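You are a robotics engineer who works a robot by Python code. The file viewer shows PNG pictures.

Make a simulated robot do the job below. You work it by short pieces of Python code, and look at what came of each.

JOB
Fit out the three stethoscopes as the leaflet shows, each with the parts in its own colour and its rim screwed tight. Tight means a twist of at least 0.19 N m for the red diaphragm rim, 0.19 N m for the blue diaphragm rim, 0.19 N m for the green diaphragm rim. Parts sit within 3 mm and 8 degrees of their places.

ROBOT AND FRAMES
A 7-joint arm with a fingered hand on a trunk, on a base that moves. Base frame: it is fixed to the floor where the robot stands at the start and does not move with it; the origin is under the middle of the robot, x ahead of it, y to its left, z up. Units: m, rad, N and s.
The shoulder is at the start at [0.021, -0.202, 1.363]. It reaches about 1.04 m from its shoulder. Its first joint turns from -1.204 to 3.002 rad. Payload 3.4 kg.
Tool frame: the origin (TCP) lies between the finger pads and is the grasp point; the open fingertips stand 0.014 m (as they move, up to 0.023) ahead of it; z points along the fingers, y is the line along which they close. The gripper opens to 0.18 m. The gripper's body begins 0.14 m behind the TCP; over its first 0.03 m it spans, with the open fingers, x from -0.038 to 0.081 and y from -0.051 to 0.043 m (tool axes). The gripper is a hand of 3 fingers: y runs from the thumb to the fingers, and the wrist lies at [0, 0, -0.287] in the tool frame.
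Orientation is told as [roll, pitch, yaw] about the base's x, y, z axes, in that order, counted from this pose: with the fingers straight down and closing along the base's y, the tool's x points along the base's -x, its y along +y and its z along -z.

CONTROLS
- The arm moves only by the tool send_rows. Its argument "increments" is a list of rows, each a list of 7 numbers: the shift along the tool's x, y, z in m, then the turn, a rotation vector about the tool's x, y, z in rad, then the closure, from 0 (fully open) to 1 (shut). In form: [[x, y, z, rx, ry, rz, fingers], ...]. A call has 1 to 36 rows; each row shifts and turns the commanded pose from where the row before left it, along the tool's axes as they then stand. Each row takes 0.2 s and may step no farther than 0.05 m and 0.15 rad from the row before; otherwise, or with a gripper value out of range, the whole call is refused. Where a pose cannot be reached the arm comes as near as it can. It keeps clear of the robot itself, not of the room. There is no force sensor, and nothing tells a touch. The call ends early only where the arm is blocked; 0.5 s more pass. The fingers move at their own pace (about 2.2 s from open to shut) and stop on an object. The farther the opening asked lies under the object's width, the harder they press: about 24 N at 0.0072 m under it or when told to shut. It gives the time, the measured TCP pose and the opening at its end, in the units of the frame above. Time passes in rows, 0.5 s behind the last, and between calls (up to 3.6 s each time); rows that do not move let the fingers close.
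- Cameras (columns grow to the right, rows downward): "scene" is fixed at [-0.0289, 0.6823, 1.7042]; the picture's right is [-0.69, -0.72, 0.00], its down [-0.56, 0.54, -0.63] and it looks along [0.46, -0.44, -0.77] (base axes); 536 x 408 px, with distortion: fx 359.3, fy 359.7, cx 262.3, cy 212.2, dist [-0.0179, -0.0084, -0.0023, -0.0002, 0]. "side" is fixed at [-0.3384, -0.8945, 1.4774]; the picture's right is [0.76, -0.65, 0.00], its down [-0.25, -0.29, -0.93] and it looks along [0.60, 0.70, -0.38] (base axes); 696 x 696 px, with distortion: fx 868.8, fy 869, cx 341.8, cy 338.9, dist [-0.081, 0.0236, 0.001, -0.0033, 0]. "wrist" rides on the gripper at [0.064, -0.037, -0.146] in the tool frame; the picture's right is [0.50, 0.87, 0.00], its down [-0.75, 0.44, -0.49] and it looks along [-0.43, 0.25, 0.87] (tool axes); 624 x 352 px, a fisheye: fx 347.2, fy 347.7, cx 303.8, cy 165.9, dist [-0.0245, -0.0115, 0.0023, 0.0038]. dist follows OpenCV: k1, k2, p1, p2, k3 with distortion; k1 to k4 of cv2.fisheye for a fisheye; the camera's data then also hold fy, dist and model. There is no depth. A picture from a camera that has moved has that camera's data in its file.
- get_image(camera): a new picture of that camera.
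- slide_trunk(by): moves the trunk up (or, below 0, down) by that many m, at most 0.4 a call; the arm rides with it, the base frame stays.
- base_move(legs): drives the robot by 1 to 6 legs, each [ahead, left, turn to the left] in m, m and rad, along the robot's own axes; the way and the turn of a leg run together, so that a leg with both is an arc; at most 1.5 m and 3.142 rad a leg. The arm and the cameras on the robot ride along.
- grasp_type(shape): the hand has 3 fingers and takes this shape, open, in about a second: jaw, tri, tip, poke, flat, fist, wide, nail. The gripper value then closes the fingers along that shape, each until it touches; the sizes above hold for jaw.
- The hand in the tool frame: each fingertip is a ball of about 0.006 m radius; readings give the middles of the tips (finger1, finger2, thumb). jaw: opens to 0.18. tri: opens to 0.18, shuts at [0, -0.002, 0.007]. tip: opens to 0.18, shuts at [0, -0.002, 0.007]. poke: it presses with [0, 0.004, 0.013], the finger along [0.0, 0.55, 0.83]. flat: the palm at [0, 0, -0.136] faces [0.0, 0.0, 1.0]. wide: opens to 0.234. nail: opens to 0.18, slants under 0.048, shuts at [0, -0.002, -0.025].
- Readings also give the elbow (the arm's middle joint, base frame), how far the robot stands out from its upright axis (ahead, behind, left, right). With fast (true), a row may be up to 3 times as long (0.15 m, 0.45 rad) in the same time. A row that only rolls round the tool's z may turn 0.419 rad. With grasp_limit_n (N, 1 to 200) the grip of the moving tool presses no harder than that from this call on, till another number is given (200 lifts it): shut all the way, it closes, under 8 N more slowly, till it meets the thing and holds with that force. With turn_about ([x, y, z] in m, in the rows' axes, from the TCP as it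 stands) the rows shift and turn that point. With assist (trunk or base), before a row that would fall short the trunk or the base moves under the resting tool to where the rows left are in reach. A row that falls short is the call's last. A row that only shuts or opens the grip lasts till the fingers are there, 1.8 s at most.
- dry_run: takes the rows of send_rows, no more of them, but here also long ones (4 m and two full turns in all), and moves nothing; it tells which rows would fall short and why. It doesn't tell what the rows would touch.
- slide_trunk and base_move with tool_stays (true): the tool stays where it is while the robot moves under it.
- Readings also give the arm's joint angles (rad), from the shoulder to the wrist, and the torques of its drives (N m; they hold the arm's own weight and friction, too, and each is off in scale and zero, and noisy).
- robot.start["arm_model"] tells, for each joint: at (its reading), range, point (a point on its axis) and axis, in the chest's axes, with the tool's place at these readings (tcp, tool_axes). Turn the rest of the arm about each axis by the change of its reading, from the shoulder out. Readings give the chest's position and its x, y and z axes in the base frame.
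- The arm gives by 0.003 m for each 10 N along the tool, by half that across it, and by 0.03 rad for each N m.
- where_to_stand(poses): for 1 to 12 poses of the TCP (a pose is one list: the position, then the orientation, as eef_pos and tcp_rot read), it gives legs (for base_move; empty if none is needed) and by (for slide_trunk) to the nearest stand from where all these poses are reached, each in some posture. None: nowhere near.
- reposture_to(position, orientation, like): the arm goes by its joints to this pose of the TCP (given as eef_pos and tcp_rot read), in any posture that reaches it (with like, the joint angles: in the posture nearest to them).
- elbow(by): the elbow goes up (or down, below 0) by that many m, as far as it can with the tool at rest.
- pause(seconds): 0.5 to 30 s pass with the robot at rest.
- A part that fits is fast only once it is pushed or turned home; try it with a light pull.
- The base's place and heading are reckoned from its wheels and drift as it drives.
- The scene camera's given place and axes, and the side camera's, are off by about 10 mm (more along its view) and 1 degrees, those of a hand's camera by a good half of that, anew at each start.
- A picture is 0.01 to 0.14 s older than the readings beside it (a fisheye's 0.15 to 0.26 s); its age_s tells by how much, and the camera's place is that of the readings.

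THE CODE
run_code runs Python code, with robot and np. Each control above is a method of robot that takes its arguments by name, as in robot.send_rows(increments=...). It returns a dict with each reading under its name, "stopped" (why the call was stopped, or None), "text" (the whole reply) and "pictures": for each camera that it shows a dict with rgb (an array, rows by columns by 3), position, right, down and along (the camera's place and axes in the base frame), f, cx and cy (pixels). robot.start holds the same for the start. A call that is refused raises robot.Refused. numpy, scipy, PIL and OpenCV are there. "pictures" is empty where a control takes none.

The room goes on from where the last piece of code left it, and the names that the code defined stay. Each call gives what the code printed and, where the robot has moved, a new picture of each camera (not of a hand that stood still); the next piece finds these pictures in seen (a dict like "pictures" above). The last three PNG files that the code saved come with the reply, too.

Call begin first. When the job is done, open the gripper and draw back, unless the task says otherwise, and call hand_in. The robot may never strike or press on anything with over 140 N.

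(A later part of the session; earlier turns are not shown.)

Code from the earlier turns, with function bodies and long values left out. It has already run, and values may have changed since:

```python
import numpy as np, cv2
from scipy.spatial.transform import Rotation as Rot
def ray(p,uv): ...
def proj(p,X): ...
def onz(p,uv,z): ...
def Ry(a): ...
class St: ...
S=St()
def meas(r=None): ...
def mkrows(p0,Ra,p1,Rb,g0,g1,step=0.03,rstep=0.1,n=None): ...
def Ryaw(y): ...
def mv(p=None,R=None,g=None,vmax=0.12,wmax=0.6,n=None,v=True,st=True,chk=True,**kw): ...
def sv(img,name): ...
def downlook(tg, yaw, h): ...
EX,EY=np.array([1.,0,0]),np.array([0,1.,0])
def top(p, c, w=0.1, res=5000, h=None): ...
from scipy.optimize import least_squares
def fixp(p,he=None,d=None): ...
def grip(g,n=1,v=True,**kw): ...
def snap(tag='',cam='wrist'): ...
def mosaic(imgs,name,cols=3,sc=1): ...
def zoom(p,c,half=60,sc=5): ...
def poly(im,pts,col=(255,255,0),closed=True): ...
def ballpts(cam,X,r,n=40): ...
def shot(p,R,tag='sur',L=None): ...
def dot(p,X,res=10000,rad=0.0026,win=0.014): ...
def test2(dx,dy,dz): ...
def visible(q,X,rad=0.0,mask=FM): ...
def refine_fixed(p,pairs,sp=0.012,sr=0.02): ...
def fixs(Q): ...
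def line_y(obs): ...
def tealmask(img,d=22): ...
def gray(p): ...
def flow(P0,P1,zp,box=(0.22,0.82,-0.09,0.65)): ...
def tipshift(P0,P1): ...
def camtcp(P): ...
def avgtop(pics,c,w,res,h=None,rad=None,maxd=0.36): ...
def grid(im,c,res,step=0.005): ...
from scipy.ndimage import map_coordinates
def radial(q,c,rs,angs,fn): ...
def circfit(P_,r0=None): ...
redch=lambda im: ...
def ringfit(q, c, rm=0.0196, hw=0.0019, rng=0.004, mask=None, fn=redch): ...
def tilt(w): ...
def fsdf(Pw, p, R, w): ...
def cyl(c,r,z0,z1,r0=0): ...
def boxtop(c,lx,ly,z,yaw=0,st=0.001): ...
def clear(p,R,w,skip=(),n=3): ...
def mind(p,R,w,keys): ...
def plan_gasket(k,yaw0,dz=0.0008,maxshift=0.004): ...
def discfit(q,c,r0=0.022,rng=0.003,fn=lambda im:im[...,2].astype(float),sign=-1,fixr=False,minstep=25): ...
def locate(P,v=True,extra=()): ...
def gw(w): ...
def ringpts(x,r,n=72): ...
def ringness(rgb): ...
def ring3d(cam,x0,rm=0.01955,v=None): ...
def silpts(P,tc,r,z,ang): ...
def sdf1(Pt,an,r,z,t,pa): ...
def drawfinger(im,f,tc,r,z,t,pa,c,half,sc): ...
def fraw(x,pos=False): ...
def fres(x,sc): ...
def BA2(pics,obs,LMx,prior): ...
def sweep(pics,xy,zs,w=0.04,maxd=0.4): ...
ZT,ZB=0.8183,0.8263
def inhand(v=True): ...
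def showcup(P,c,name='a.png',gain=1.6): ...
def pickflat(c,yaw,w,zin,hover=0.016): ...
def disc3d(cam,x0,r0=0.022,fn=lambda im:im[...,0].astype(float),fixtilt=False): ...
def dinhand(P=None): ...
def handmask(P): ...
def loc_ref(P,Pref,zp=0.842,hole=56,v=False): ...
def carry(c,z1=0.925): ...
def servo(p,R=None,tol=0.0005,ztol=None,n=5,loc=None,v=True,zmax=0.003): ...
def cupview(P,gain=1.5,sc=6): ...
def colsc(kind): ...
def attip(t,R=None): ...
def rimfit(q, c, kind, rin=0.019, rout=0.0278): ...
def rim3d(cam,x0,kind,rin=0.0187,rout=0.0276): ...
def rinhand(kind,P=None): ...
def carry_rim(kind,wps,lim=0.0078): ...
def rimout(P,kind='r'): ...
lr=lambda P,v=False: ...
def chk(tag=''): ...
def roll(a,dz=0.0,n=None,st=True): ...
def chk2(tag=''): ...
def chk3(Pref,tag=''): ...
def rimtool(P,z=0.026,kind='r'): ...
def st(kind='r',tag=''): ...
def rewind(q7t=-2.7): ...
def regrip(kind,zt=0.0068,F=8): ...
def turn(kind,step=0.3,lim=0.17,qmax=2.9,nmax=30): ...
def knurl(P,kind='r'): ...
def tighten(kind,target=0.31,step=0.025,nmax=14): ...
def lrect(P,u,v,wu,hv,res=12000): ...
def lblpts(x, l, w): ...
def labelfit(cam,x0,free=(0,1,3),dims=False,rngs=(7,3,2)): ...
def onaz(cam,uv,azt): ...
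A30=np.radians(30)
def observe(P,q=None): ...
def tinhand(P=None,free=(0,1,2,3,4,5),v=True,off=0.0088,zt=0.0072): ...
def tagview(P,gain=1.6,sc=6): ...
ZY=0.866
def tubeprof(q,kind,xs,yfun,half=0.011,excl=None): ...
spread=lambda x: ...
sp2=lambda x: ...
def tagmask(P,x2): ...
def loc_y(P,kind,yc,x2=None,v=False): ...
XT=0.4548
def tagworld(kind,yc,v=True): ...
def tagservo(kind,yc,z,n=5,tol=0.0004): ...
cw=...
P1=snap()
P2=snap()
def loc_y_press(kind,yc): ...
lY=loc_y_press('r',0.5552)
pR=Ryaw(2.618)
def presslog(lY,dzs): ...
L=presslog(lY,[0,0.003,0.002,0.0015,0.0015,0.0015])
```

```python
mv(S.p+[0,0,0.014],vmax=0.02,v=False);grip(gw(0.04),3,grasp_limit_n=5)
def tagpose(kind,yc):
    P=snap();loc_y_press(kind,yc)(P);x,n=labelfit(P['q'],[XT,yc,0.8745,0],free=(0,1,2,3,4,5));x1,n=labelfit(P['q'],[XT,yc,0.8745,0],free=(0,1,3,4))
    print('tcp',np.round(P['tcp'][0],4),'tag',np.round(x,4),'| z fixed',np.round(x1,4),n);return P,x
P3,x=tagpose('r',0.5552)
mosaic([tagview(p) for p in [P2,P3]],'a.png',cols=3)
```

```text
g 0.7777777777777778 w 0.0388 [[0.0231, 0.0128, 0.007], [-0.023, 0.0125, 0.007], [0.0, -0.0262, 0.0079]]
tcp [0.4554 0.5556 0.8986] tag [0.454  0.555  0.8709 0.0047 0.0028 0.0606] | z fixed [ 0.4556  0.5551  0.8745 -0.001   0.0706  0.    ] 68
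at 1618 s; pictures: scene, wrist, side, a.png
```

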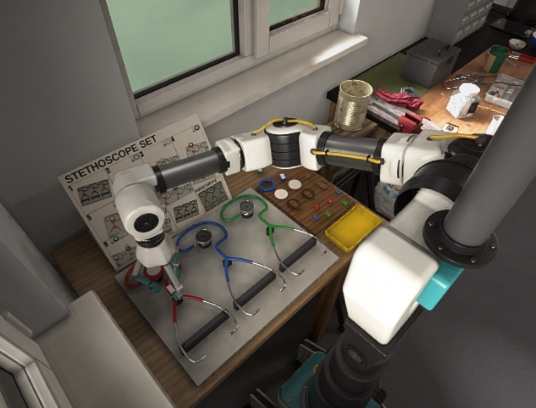

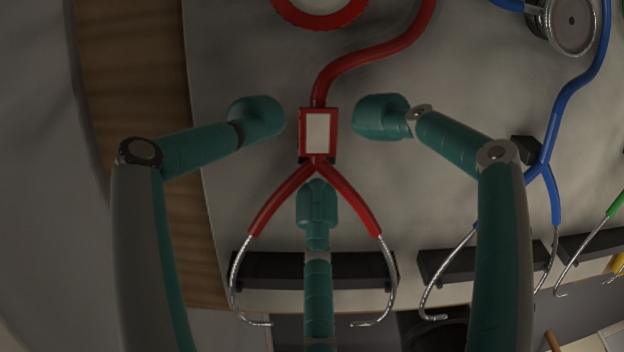

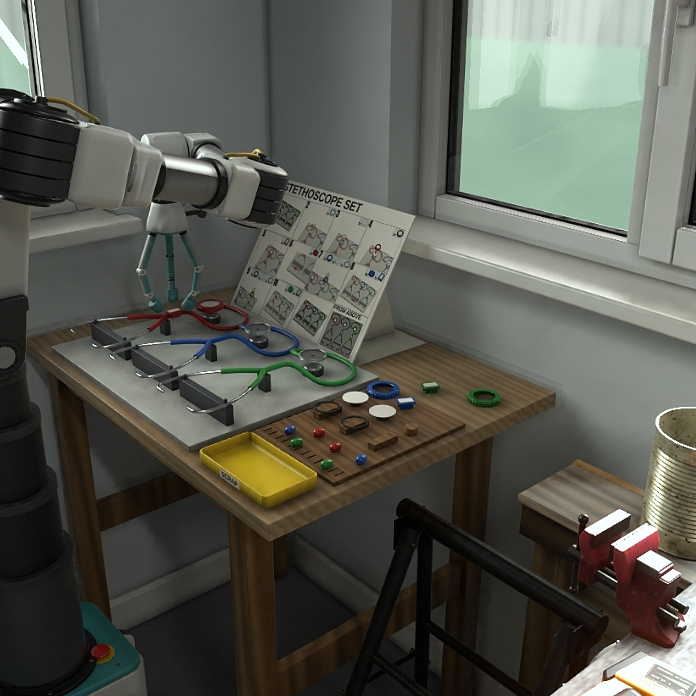

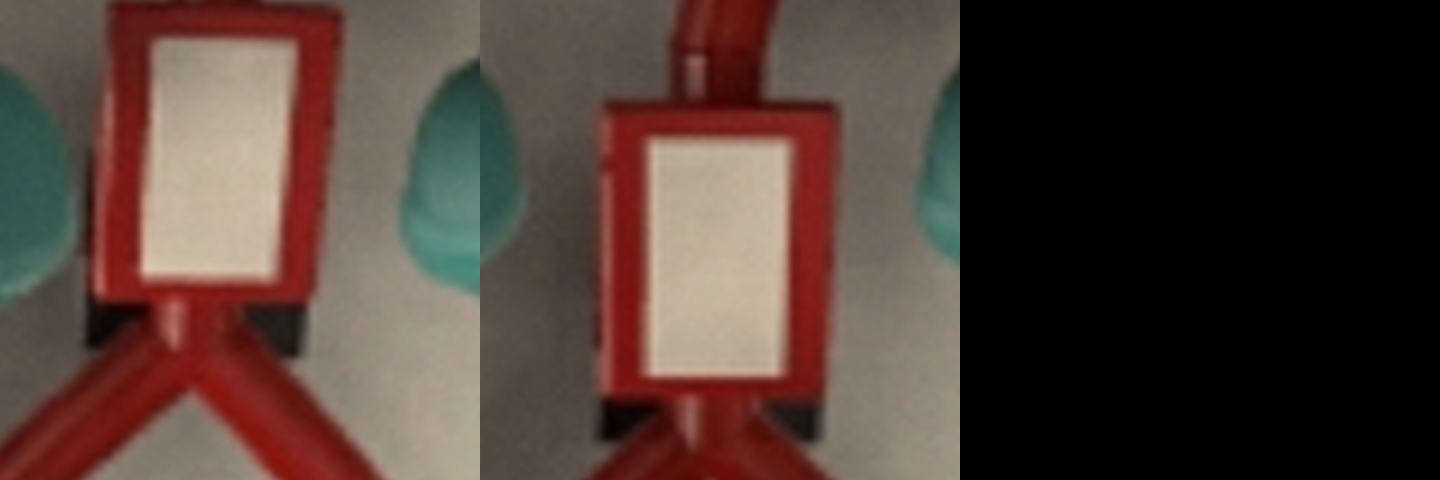

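```python
ppT=np.array([0.0088*np.cos(A30),-0.0088*np.sin(A30),0.0095])
def pulltest(kind,yc):
    tR_=Ry(0.26)@Ryaw(2.618);tp_=np.array([XT+0.0005,yc,0.872])-tR_@ppT;lY=loc_y_press(kind,yc)
    mv(tp_+[0,0,0.02],tR_,vmax=0.03,v=False);servo(tp_+[0,0,0.015],tR_,tol=0.0008,ztol=0.001,n=2,loc=lY,zmax=0.004)
    mv(S.p-[0,0,0.015],vmax=0.02,v=False);servo(tp_,tR_,tol=0.0007,ztol=0.0007,n=2,loc=lY,zmax=0.002)
    LL=[tagpose(kind,yc)[0]]
    for w in [0.029,0.022]: grip(gw(w),2,grasp_limit_n=3)
    LL.append(tagpose(kind,yc)[0]);print(S.r['joint torques'])
    for dz in [0.002,0.002]:
        mv(S.p+[0,0,dz],n=3,v=False);LL.append(tagpose(kind,yc)[0]);print(S.r['joint torques'],S.r['gripper_width'])
    return LL
L=pulltest('r',0.5552)
mosaic([tagview(p) for p in L],'a.png',cols=2)
```

```text
servo err mm [-0.93 -0.73 -1.65] mrad [-2.3 -0.9 -4.4]
  servo err mm [ 1.06 -0.22  0.62] mrad [-2.4  0.4 -4.3]
  servo err mm [1.24 0.28 2.2 ] mrad [-1.6 -0.3 -4.4]
  servo err mm [0.55 0.66 1.48] mrad [-1.9 -1.2 -4.4]
  servo err mm [-0.22  0.08 -0.92] mrad [-2.1  0.2 -3.5]
  servo err mm [-0.66 -0.14 -0.05] mrad [-1.8 -1.1 -4.8]
tcp [0.4499 0.5553 0.8835] tag [ 0.456   0.5553  0.8749 -0.      0.0019 -0.0107] | z fixed [ 0.4556  0.5552  0.8745 -0.0017  0.0034  0.    ] 68
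g 0.8388888888888889 w 0.0281 [[0.0171, 0.0105, 0.0069], [-0.0178, 0.011, 0.0063], [0.0007, -0.021, 0.008]]
g 0.8777777777777778 w 0.0237 [[0.0157, 0.0101, 0.0073], [-0.0136, 0.0084, 0.0068], [0.0001, -0.0173, 0.0075]]
tcp [0.4494 0.5557 0.8834] tag [0.4544 0.5551 0.8729 0.0006 0.013  0.0205] | z fixed [ 0.4557  0.5552  0.8745 -0.0017  0.0234  0.    ] 68
[22.2, -4.93, 8.1, 3.43, 1.17, 0.41, 0.05]
tcp [0.4487 0.5553 0.8835] tag [0.4557 0.5552 0.8745 0.0012 0.0023 0.019 ] | z fixed [ 0.4556  0.5552  0.8745  0.0025 -0.001   0.    ] 68
[23.37, -5.19, 8.79, 3.57, 1.27, 0.69, -0.01] 0.0231
tcp [0.4489 0.5551 0.8863] tag [ 0.4551  0.5551  0.8737 -0.0041  0.0116  0.0283] | z fixed [ 0.4557  0.5551  0.8745 -0.0018  0.0179  0.    ] 68
[23.54, -5.16, 8.83, 3.1, 1.15, 0.68, 0.06] 0.0228
at 1648 s; pictures: scene, wrist, side, a.png
```

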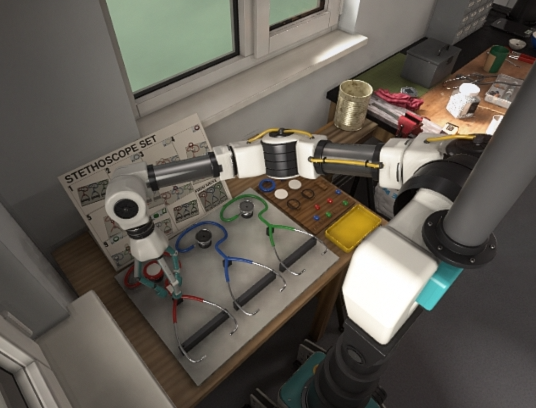

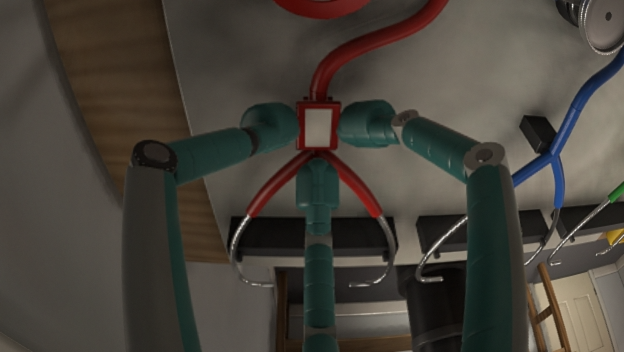

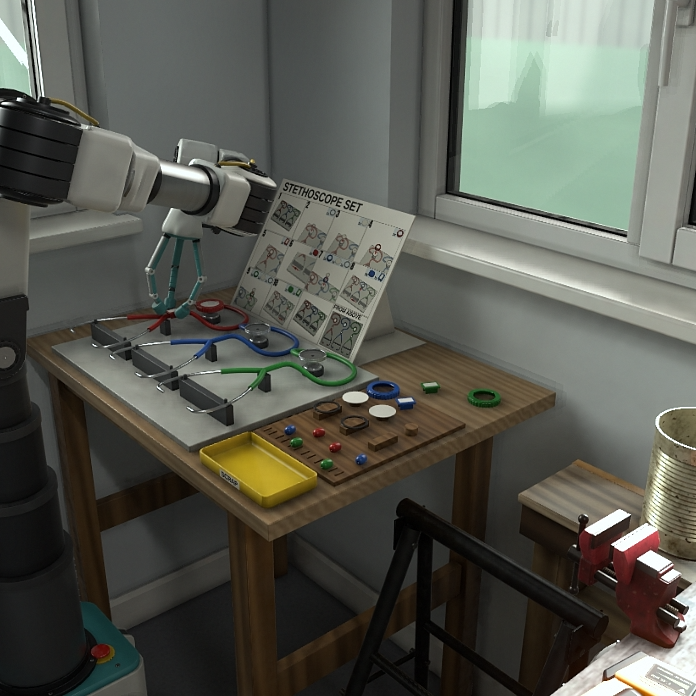

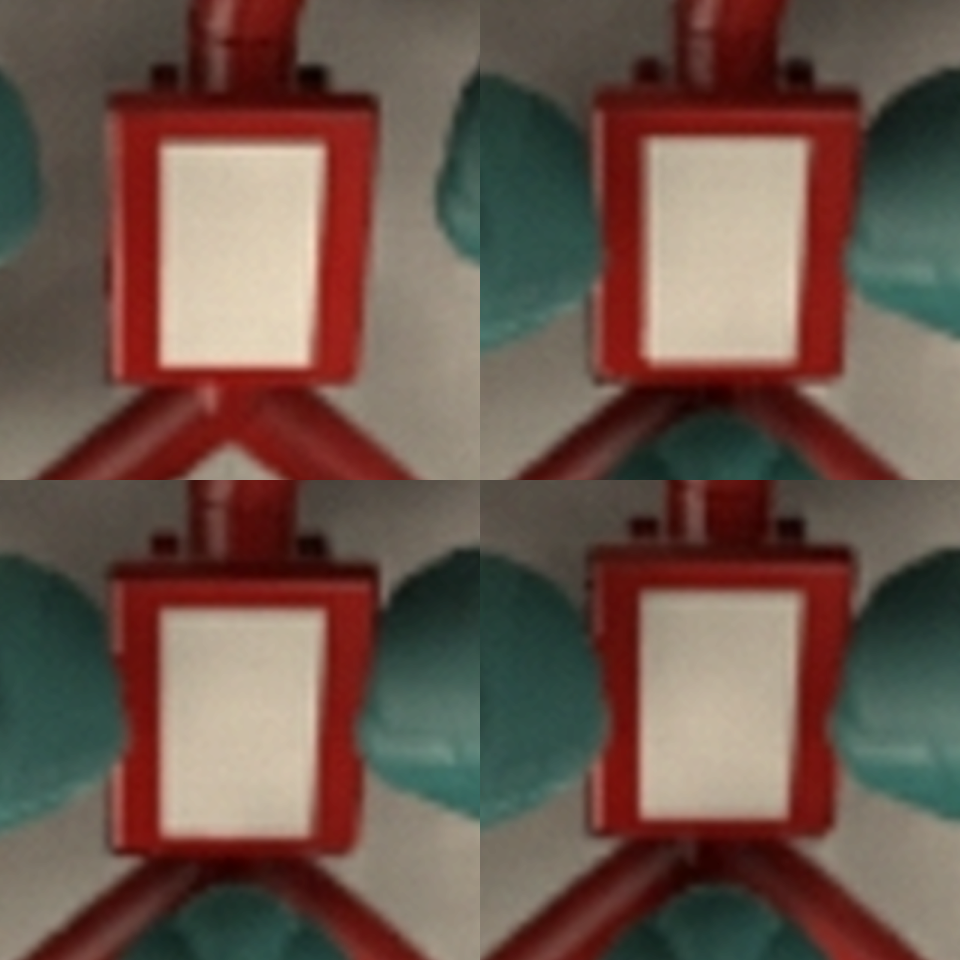

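```python
grip(gw(0.045),2);mv(S.p+[0,0,0.03],vmax=0.04,v=False);mv([0.40,0.555,0.925],Ryaw(2.6),v=False)
P,x=tagpose('r',0.5552)
mv([0.33,0.555,0.925],Ryaw(2.6))
def dry2(wps):
    p,R=S.p,S.R;rows=[]
    for pn,Rn in wps: rows+=mkrows(p,R,np.array(pn,float),Rn,S.g,S.g,n=6);p,R=np.array(pn,float),Rn
    return robot.dry_run(increments=rows)['text']
for yc in [0.5552,0.387,0.219]:
    for sg,yaws in [(1,[4.19,2.09]),(-1,[1.05,3.14])]:
        for yaw in yaws:
            print(yc,sg,yaw,dry2([([0.30,yc,0.91],Ryaw(2.6)),([0.2605,yc+sg*0.02,0.90],Ryaw(yaw)),([0.2605,yc+sg*0.036,0.874],Ryaw(yaw))])[:230].replace('\n',' | ').split('fingertips')[0])
```

```text
g 0.75 w 0.0453 [[0.0253, 0.0143, 0.0066], [-0.0251, 0.0141, 0.0063], [0.0004, -0.0294, 0.0075]]
tcp [0.399  0.5539 0.9201] tag [ 0.456   0.5552  0.8745  0.0068 -0.0983  0.0179] | z fixed [ 0.456   0.5552  0.8745  0.0061 -0.0978  0.    ] 68
s2 t 1661.4 pos [0.3306 0.5547 0.9202] rpy [-0.002 -0.003  2.604] err mm [ 0.6 -0.3 -4.8] rot [0.003 0.002 0.004] w 0.0453 q [ 1.26 -0.12 -1.48  1.58 -1.9   1.69  0.64]
0.5552 1 4.19 every row is in reach | 
0.5552 1 2.09 every row is in reach | 
0.5552 -1 1.05 every row is in reach | 
0.5552 -1 3.14 every row is in reach | 
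0.387 1 4.19 every row is in reach | 
0.387 1 2.09 every row is in reach | 
0.387 -1 1.05 every row is in reach | 
0.387 -1 3.14 every row is in reach | 
0.219 1 4.19 every row is in reach | 
0.219 1 2.09 every row is in reach | 
0.219 -1 1.05 every row is in reach | 
0.219 -1 3.14 every row is in reach |
at 1661 s; pictures: scene, wrist, side
```

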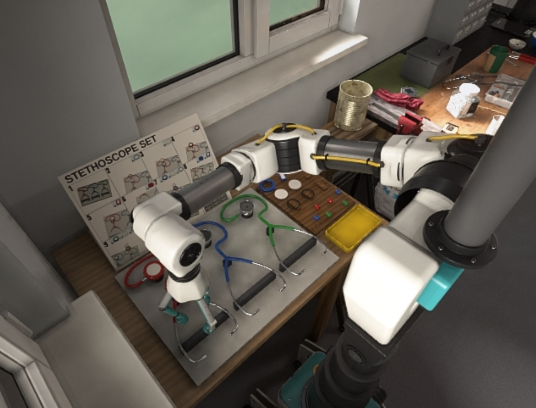

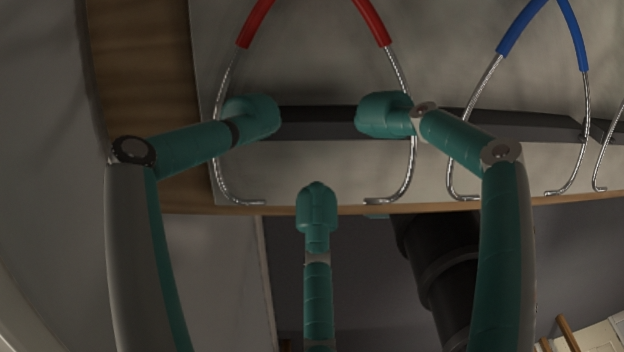

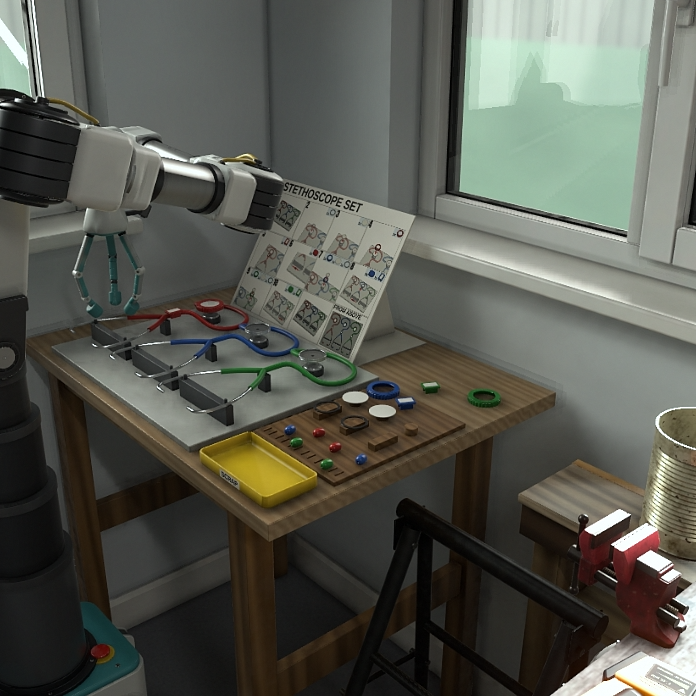

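```python
grip(gw(0.11),3,v=False)
ES=[];tg=np.array([0.2625,0.5552,0.866])
for yaw,off in [(1.05,[0,0.012,0]),(1.83,[0,0,0]),(2.62,[0.005,0,0]),(3.4,[0,0,0]),(4.19,[0,-0.012,0])]:
    p,R=downlook(tg+off,yaw,0.035)
    P=shot(p,R,L=ES);locate(P)
mosaic([grid(top(P['q'],tg+[0.012,0,0],0.16,5000,0.06)*1.6,tg+[0.012,0,0],5000,0.01) for P in ES],'a.png',cols=2)
mosaic([P['rgb'] for P in ES],'b.png',cols=2)
```

```text
s3 t 1670.8 pos [0.2608 0.5385 0.8965] rpy [ 0.002 -0.001  1.057] err mm [-1.7 -1.5 -4.5] rot [0.002 0.001 0.007] w 0.1091 q [ 1.18 -0.13 -1.54  1.74 -1.96  1.71  2.36]
s3 t 1676.2 pos [0.2807 0.5338 0.8954] rpy [ 0.004 -0.002  1.833] err mm [-0.9 -2.1 -5.6] rot [0.001 0.004 0.003] w 0.1091 q [ 1.27 -0.1  -1.6   1.72 -1.88  1.62  1.56]
s2 t 1681.1 pos [0.2958 0.5525 0.8964] rpy [ 0.004 -0.004  2.62 ] err mm [ 1.1 -2.7 -4.6] rot [-0.001  0.005  0.   ] w 0.1091 q [ 1.34 -0.14 -1.65  1.63 -1.81  1.54  0.74]
s1 t 1685.2 pos [0.2823 0.5736 0.8967] rpy [-0.002 -0.002 -2.881] err mm [ 0.5 -0.7 -4.3] rot [0.001 0.002 0.002] w 0.1091 q [ 1.39 -0.21 -1.69  1.59 -1.77  1.5  -0.  ]
s2 t 1689.9 pos [0.262  0.5691 0.8974] rpy [-0.007 -0.001 -2.086] err mm [-0.5 -1.3 -3.6] rot [0.003 0.007 0.007] w 0.1091 q [ 1.43 -0.22 -1.73  1.64 -1.73  1.45 -0.74]
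at 1690 s; pictures: scene, wrist, side, a.png, b.png
```

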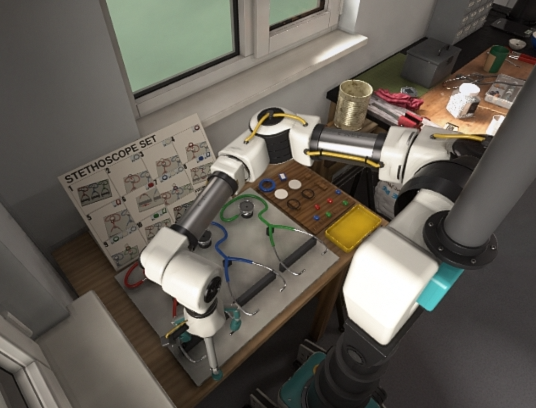

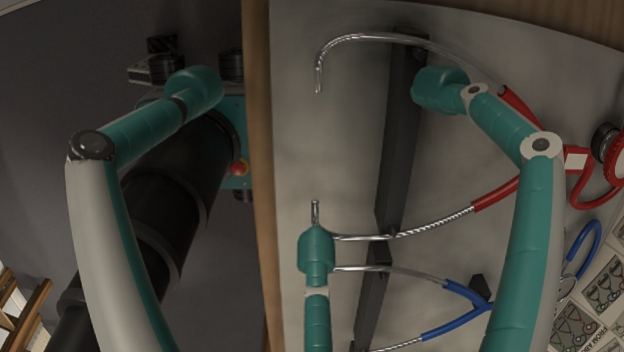

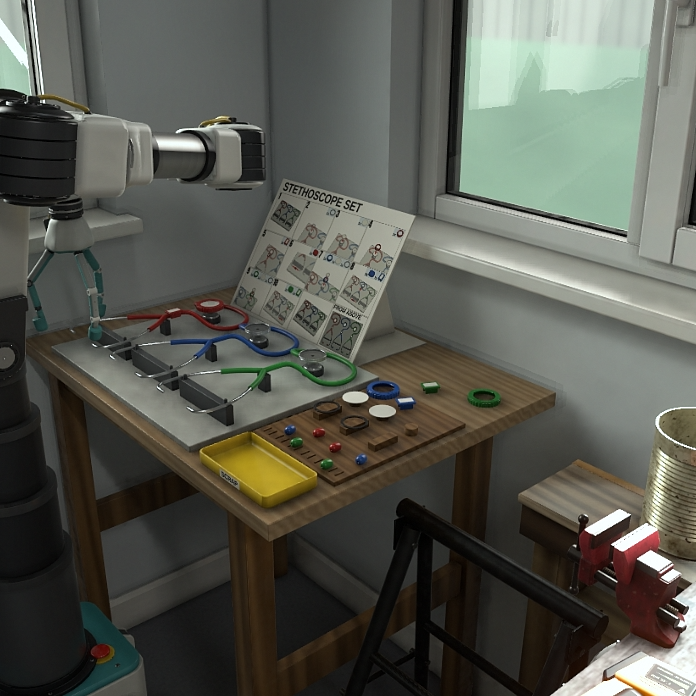

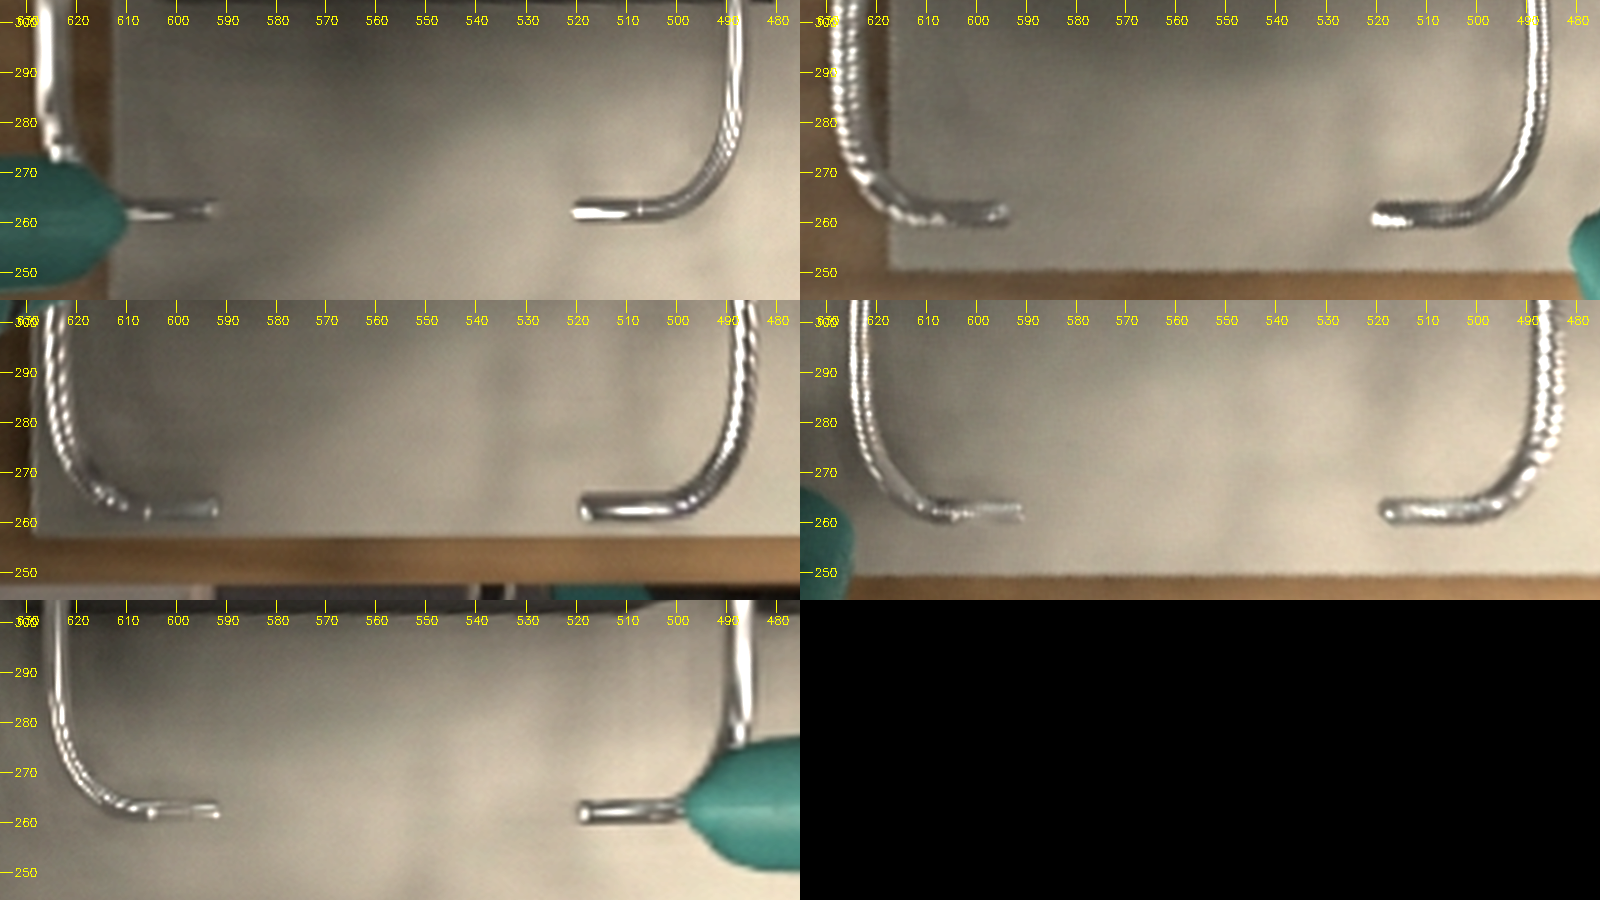

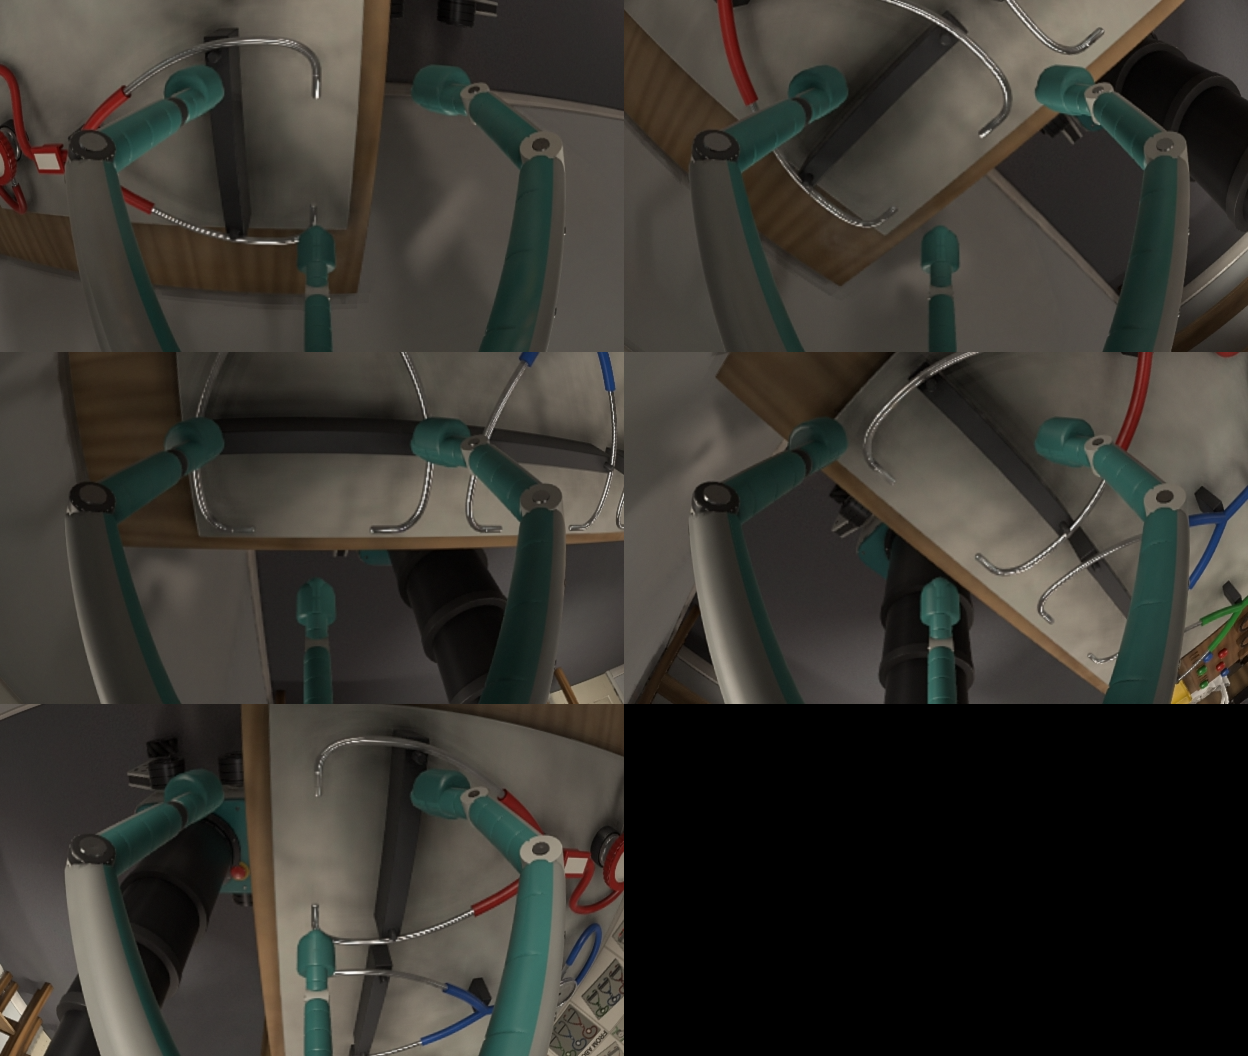

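```python
ims=[]
for P in [ES[0],ES[2],ES[4]]:
    cc=np.array([0.285,0.5552,0.8295]);ims.append(grid(top(P['q'],cc,0.26,3000,0.15)*2.0,cc,3000,0.01))
    cc=np.array([0.285,0.5552,0.8635]);ims.append(grid(top(P['q'],cc,0.26,3000,0.15)*2.0,cc,3000,0.01))
mosaic(ims,'a.png',cols=2)
```

```text
at 1690 s; pictures: a.png
```

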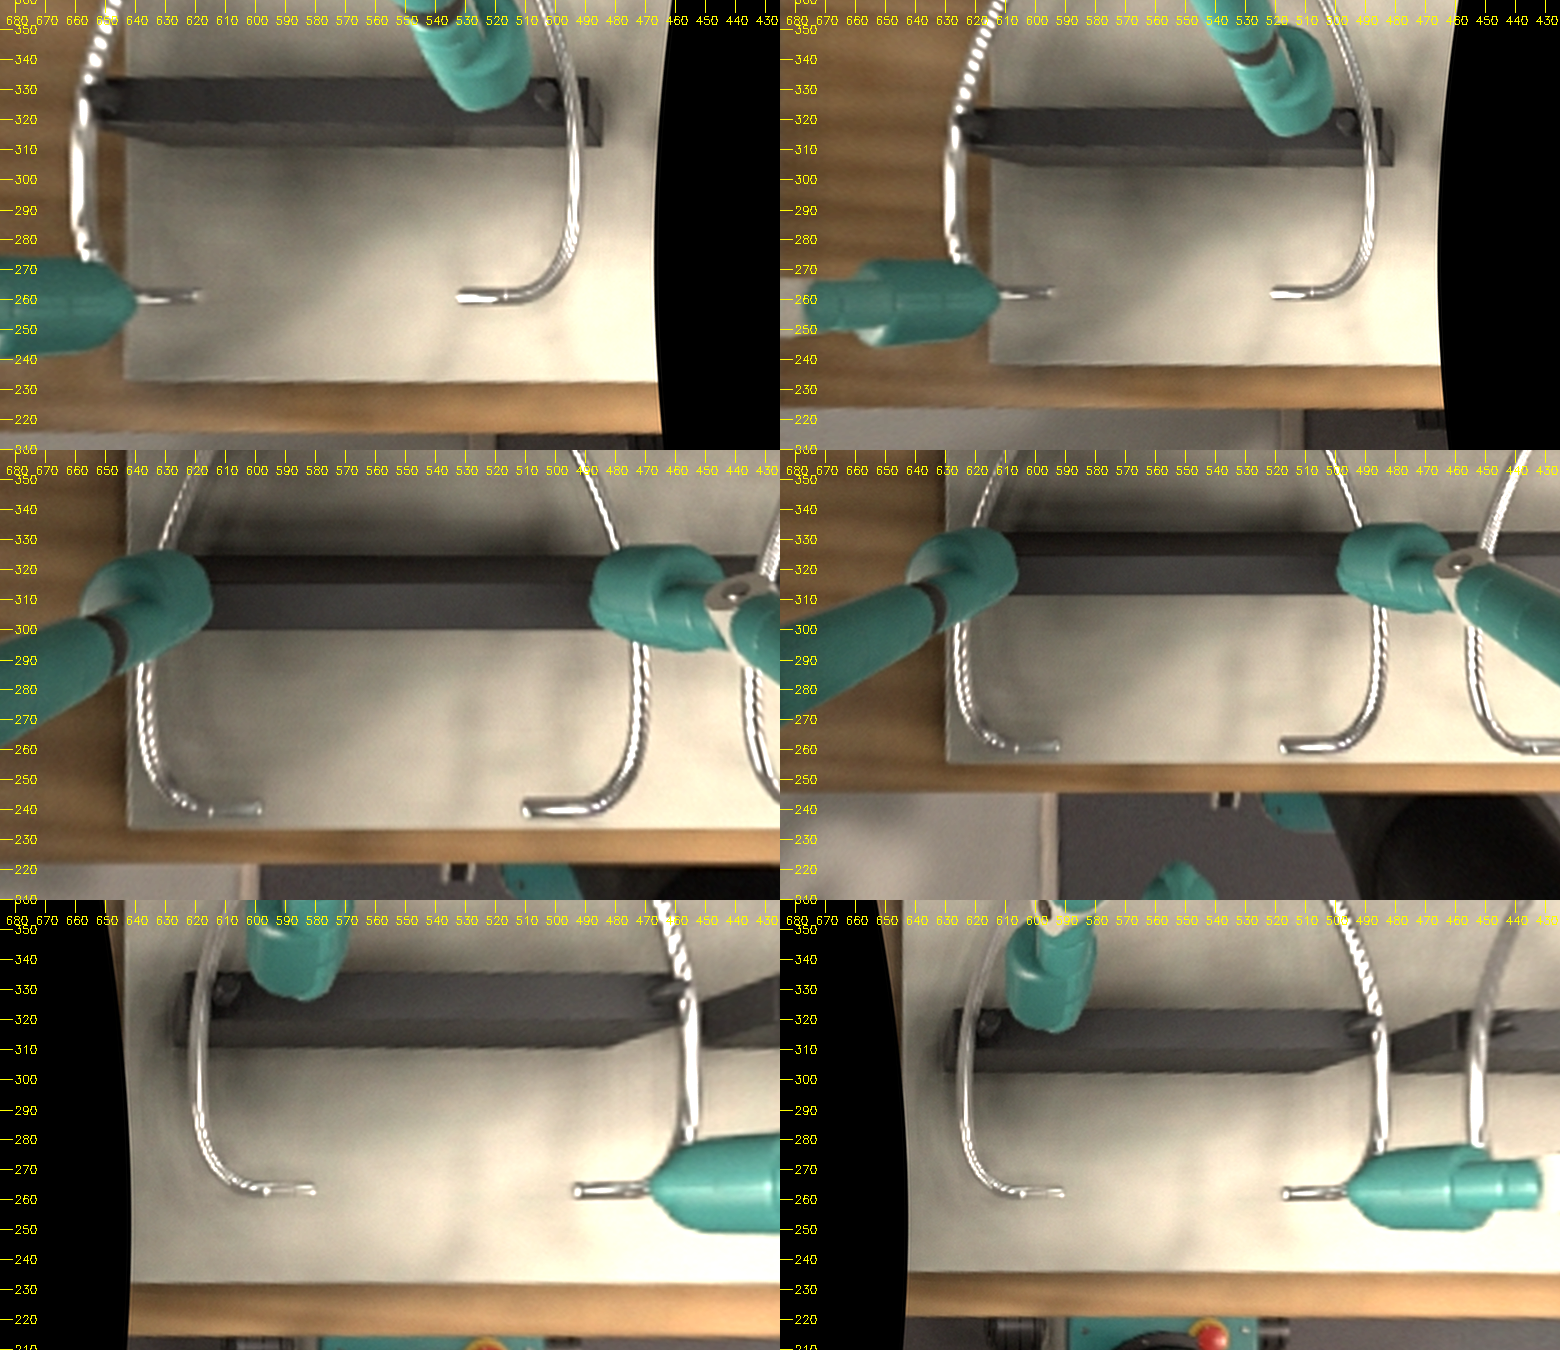

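```python
def lum(im): return np.log(cv2.GaussianBlur(im.astype(np.float32).mean(2),(0,0),0.5)+5)
def woodf(im):
    f=cv2.GaussianBlur(im.astype(np.float32),(0,0),0.5)+5;return np.log(f[...,2])
def edgeobs(q,X,N3,img,sign,hm,rng=4,mins=0.12):
    U=proj(q,X);N=proj(q,X+0.001*N3)-U;N/=np.linalg.norm(N,axis=1)[:,None]
    ok=(U[:,0]>8)&(U[:,0]<616)&(U[:,1]>8)&(U[:,1]<344)&((X-q['position'])@q['along']>0.03);ok[ok]&=hm[U[ok,1].astype(int),U[ok,0].astype(int)]==0
    U,N=U[ok],N[ok]
    if len(U)==0: return np.zeros((0,2))
    ss=np.arange(-rng-1.5,rng+1.5,0.1);Q=U[:,None]+N[:,None]*ss[:,None];v=np.exp(map_coordinates(img,[Q[...,1],Q[...,0]],order=3))
    d=(np.roll(v,-10,1)-np.roll(v,10,1))/v.mean(1)[:,None];d=np.abs(d) if sign==0 else sign*d;d[:,np.abs(ss)>rng]=-1e9;j=d.argmax(1)
    k=(d.max(1)>mins)&(np.abs(ss[j])<rng-0.2);return Q[np.arange(len(U)),j][k]
# fixture model: x0 of board edge, table edge (+slope), bar x1,x2, bar top, fixture slope, left board edge
FX=dict(xb=0.2328,xt=0.212,st=0.0,x1=0.3112,x2=0.3237,zb=0.8635,sf=0.0,yl=0.643)
def flines(F,camx,yc):
    Ly=lambda x,z,s=F['sf']:(np.array([x,0.4,z]),np.array([s,1,0.]))
    out={'board':Ly(F['xb'],0.8295),'table':Ly(F['xt'],ZT,F['st']),'left':(np.array([0.3,F['yl'],0.8295]),np.array([1,-F['sf'],0.]))}
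    out['b1']=Ly(F['x1'],0.8295 if camx<F['x1'] else F['zb']);out['b2']=Ly(F['x2'],F['zb'] if camx<F['x2'] else 0.8295)
    return out
def fobs(P,q,yc,rng=4):
    hm=cv2.dilate(handmask(P).astype(np.uint8),np.ones((7,7)));Ls=flines(FX,q['position'][0],yc);lu=lum(P['rgb']);wo=woodf(P['rgb']);o={}
    def seg(k,t): a,u=Ls[k];return a+u*t[:,None]
    ys=np.arange(max(yc-0.11,0.15),min(yc+0.11,0.635),0.003)-0.4;yb=np.arange(yc-0.05,yc+0.05,0.0015)-0.4
    o['board']=edgeobs(q,seg('board',ys),EX,wo,1,hm,rng);o['table']=edgeobs(q,seg('table',ys),EX,woodf(P['rgb'][...,::-1]),0,hm,rng)
    o['b1']=edgeobs(q,seg('b1',yb),EX,lu,-1,hm,rng,0.2);o['b2']=edgeobs(q,seg('b2',yb),EX,lu,1,hm,rng,0.2)
    if yc>0.5: o['left']=edgeobs(q,seg('left',np.arange(-0.06,0.09,0.004)),EY,wo,-1,hm,rng)
    return o
def lres(q,uv,line):
    a,u=line;d=ray(q,uv);n_=np.cross(u,a-q['position']);n_/=np.linalg.norm(n_);return d@n_*347
def fres(q,o,F,yc):
    Ls=flines(F,q['position'][0],yc);return [lres(q,uv,Ls[k]) for k,uv in o.items() if len(uv)]
def bundle(Ps,ycs,keys=('xb','xt','st','x1','x2','zb','sf','yl')):
    for P in Ps: P['d0']=P.get('d0',P['d'].copy())
    for it in range(2):
        O=[fobs(P,P['q'],yc,4 if it==0 else 2) for P,yc in zip(Ps,ycs)];f0=np.array([FX[k] for k in keys])
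        def res(x):
            F=dict(FX);F.update(zip(keys,x[:len(keys)]));out=[(x[:len(keys)]-f0)/0.01]
            for i,(P,o,yc) in enumerate(zip(Ps,O,ycs)):
                d=x[len(keys)+6*i:][:6];out+=[r/0.4 for r in fres(fixp(P,d=d),o,F,yc)];out.append((d-P['d0'])/([0.0007]*3+[0.0012]*3))
            return np.concatenate(out)
        x=least_squares(res,np.r_[f0,np.concatenate([P['d'] for P in Ps])],loss='soft_l1',x_scale=1e-3).x
        FX.update(zip(keys,x[:len(keys)]))
        for i,P in enumerate(Ps):
            P['d']=x[len(keys)+6*i:][:6];P['q']=fixp(P,d=P['d']);pt,Rt=camtcp(P);P['tcp']=(pt+P['d'][:3],Rot.from_rotvec(P['d'][3:]).as_matrix()@Rt)
    for P,o,yc in zip(Ps,O,ycs): print(np.round((P['d']-P['d0'])*1000,1),{k:(len(uv),np.round(np.median(r),2),np.round(np.std(r),2)) for (k,uv),r in zip([t for t in o.items() if len(t[1])],fres(P['q'],o,FX,yc))})
    print({k:round(float(v),4) for k,v in FX.items()})
np.set_printoptions(legacy='1.25')
bundle(ES,[0.5552]*5)
mosaic([grid(top(P['q'],[0.2625,0.5552+s_*0.045,0.866],0.04,10000,0.02)*1.5,[0.2625,0.5552+s_*0.045],10000,0.005) for P in ES for s_ in (1,-1)],'a.png',cols=2,sc=1.3)
```

```text
[-0.5  0.8 -1.1  0.7  0.1  0.8] {'board': (55, -0.0, 0.17), 'table': (53, 0.01, 0.19), 'b1': (43, -0.02, 0.19), 'left': (10, -0.01, 0.2)}
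[ 0.6 -1.1  0.3  0.1  0.8  0.5] {'board': (44, -0.0, 0.13), 'table': (10, 0.01, 0.27), 'b1': (50, 0.02, 0.12), 'b2': (30, 0.01, 0.1), 'left': (6, 0.06, 0.15)}
[ 0.1  0.1  1.3 -1.4  4.3 -0.6] {'board': (53, -0.0, 0.11), 'table': (40, -0.08, 0.08), 'b1': (61, 0.0, 0.07), 'b2': (66, -0.0, 0.11), 'left': (9, 0.01, 0.13)}
[-0.1  0.3  0.1 -0.3  0.2 -1.2] {'board': (57, -0.02, 0.11), 'table': (27, 0.1, 0.29), 'b1': (46, 0.02, 0.11), 'b2': (7, -0.11, 0.17), 'left': (11, -0.0, 0.11)}
[-0.  -0.4 -1.3 -0.8  0.1  0.3] {'board': (64, -0.01, 0.17), 'table': (35, 0.1, 0.17), 'b1': (67, -0.01, 0.19), 'b2': (19, 0.11, 0.21), 'left': (9, -0.02, 0.09)}
{'xb': 0.2324, 'xt': 0.2127, 'st': 0.0005, 'x1': 0.31, 'x2': 0.3244, 'zb': 0.8607, 'sf': 0.0004, 'yl': 0.6433}
at 1690 s; pictures: a.png
```

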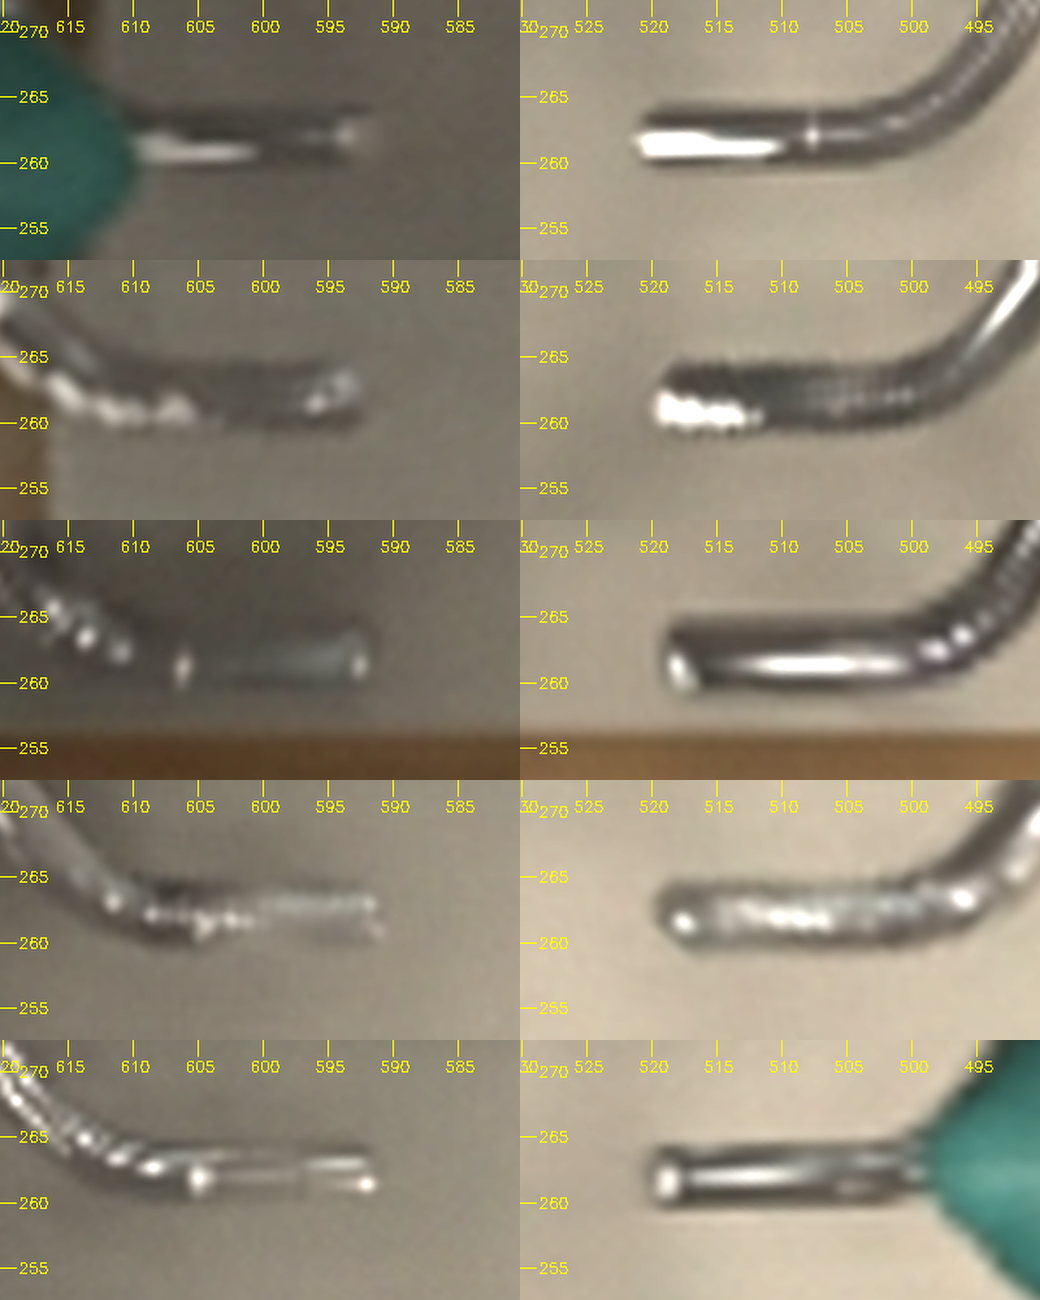

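```python
def loc_f(P,kind,yc,v=False):
    pt,Rt=camtcp(P);pe,Re=meas(P['last']);d0=np.r_[0.4*(pe-pt),0.3*Rot.from_matrix(Re@Rt.T).as_rotvec()];d=d0.copy()
    for it in range(2):
        q=fixp(P,d=d);o=fobs(P,q,yc,5 if it==0 else 2);xs=np.arange(0.389,0.419,0.002)
        br=[(sg,tubeprof(q,kind,xs,lambda x:yc+sg*sp2(x),0.012,handmask(P).astype(np.uint8))) for sg in (1,-1)];br=[(sg,proj(q,np.c_[b[:,:2],0*b[:,0]+ZY])) for sg,b in br if len(b)]
        def res(dd):
            qq=fixp(P,d=dd);out=[r/0.4 for r in fres(qq,o,FX,yc)]
            for sg,uv in br: X=onz(qq,uv,ZY);out.append((X[:,1]-yc-sg*sp2(X[:,0]))/0.003)
            return np.r_[np.concatenate(out),(dd-d0)/([0.001]*3+[0.0012]*3)]
        d=least_squares(res,d,loss='soft_l1',x_scale=1e-3).x
    if v: print('  loc_f',{k:len(u) for k,u in o.items()},[len(b[1]) for b in br],'d-d0',np.round((d-d0)*1000,1))
    P['d']=d;P['q']=fixp(P,d=d);P['tcp']=(pt+d[:3],Rot.from_rotvec(d[3:]).as_matrix()@Rt);return P['tcp']
lF=lambda P,v=False:loc_f(P,'r',0.5555,v)
grip(gw(0.018),3,grasp_limit_n=10)
XS=0.2621
mv([XS,0.531,0.897],Ryaw(4.189),vmax=0.05,v=False)
P=servo([XS,0.531,0.889],Ryaw(4.189),tol=0.0007,ztol=0.001,n=3,loc=lF,zmax=0.006);lF(P,True)
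L=presslog(lF,[0,0.002,0.0015,0.0015,0.001,0.001])
sv(L[-1]['rgb'],'a.png')
```

```text
g 0.9 w 0.0175 [[0.0127, 0.0075, 0.0071], [-0.0135, 0.0082, 0.0079], [0.0005, -0.0154, 0.0069]]
  servo err mm [ 0.06  1.59 -1.35] mrad [-2.3 -6.1 -6.4]
  servo err mm [ 0.18 -0.05 -0.32] mrad [ 3.1 -0.8  2.5]
  loc_f {'board': 34, 'table': 22, 'b1': 38, 'b2': 30, 'left': 0} [15] d-d0 [-0.4  0.4 -1.9 -0.1  0.4 -0.9]
cmd z 0.8958 vis [0.2619 0.531  0.8893] eef 0.8905 tq [17.98, -2.33, 10.44, 1.58, 0.72, 0.05, 0.03] tips z [0.0071, 0.0079, 0.0069] 0.0175
cmd z 0.8938 vis [0.2614 0.5302 0.8877] eef 0.8888 tq [17.82, -2.67, 10.05, 1.4, 0.71, 0.09, 0.03] tips z [0.0071, 0.0079, 0.0069] 0.0175
cmd z 0.8923 vis [0.2616 0.5306 0.8859] eef 0.8887 tq [17.63, -2.3, 9.99, 1.4, 0.67, 0.1, -0.01] tips z [0.0071, 0.0079, 0.0069] 0.0175
cmd z 0.8908 vis [0.2615 0.531  0.8847] eef 0.8869 tq [17.62, -2.26, 10.08, 1.63, 0.66, 0.08, 0.0] tips z [0.0071, 0.0079, 0.0069] 0.0175
cmd z 0.8898 vis [0.2614 0.5303 0.8836] eef 0.8848 tq [17.57, -2.17, 9.84, 1.24, 0.64, -0.01, 0.03] tips z [0.0071, 0.0068, 0.0069] 0.0181
cmd z 0.8888 vis [0.2611 0.5309 0.8835] eef 0.8847 tq [17.08, -2.58, 9.21, 1.22, 0.63, -0.01, 0.03] tips z [0.0071, 0.007, 0.0069] 0.0182
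at 1714 s; pictures: scene, wrist, side, a.png
```

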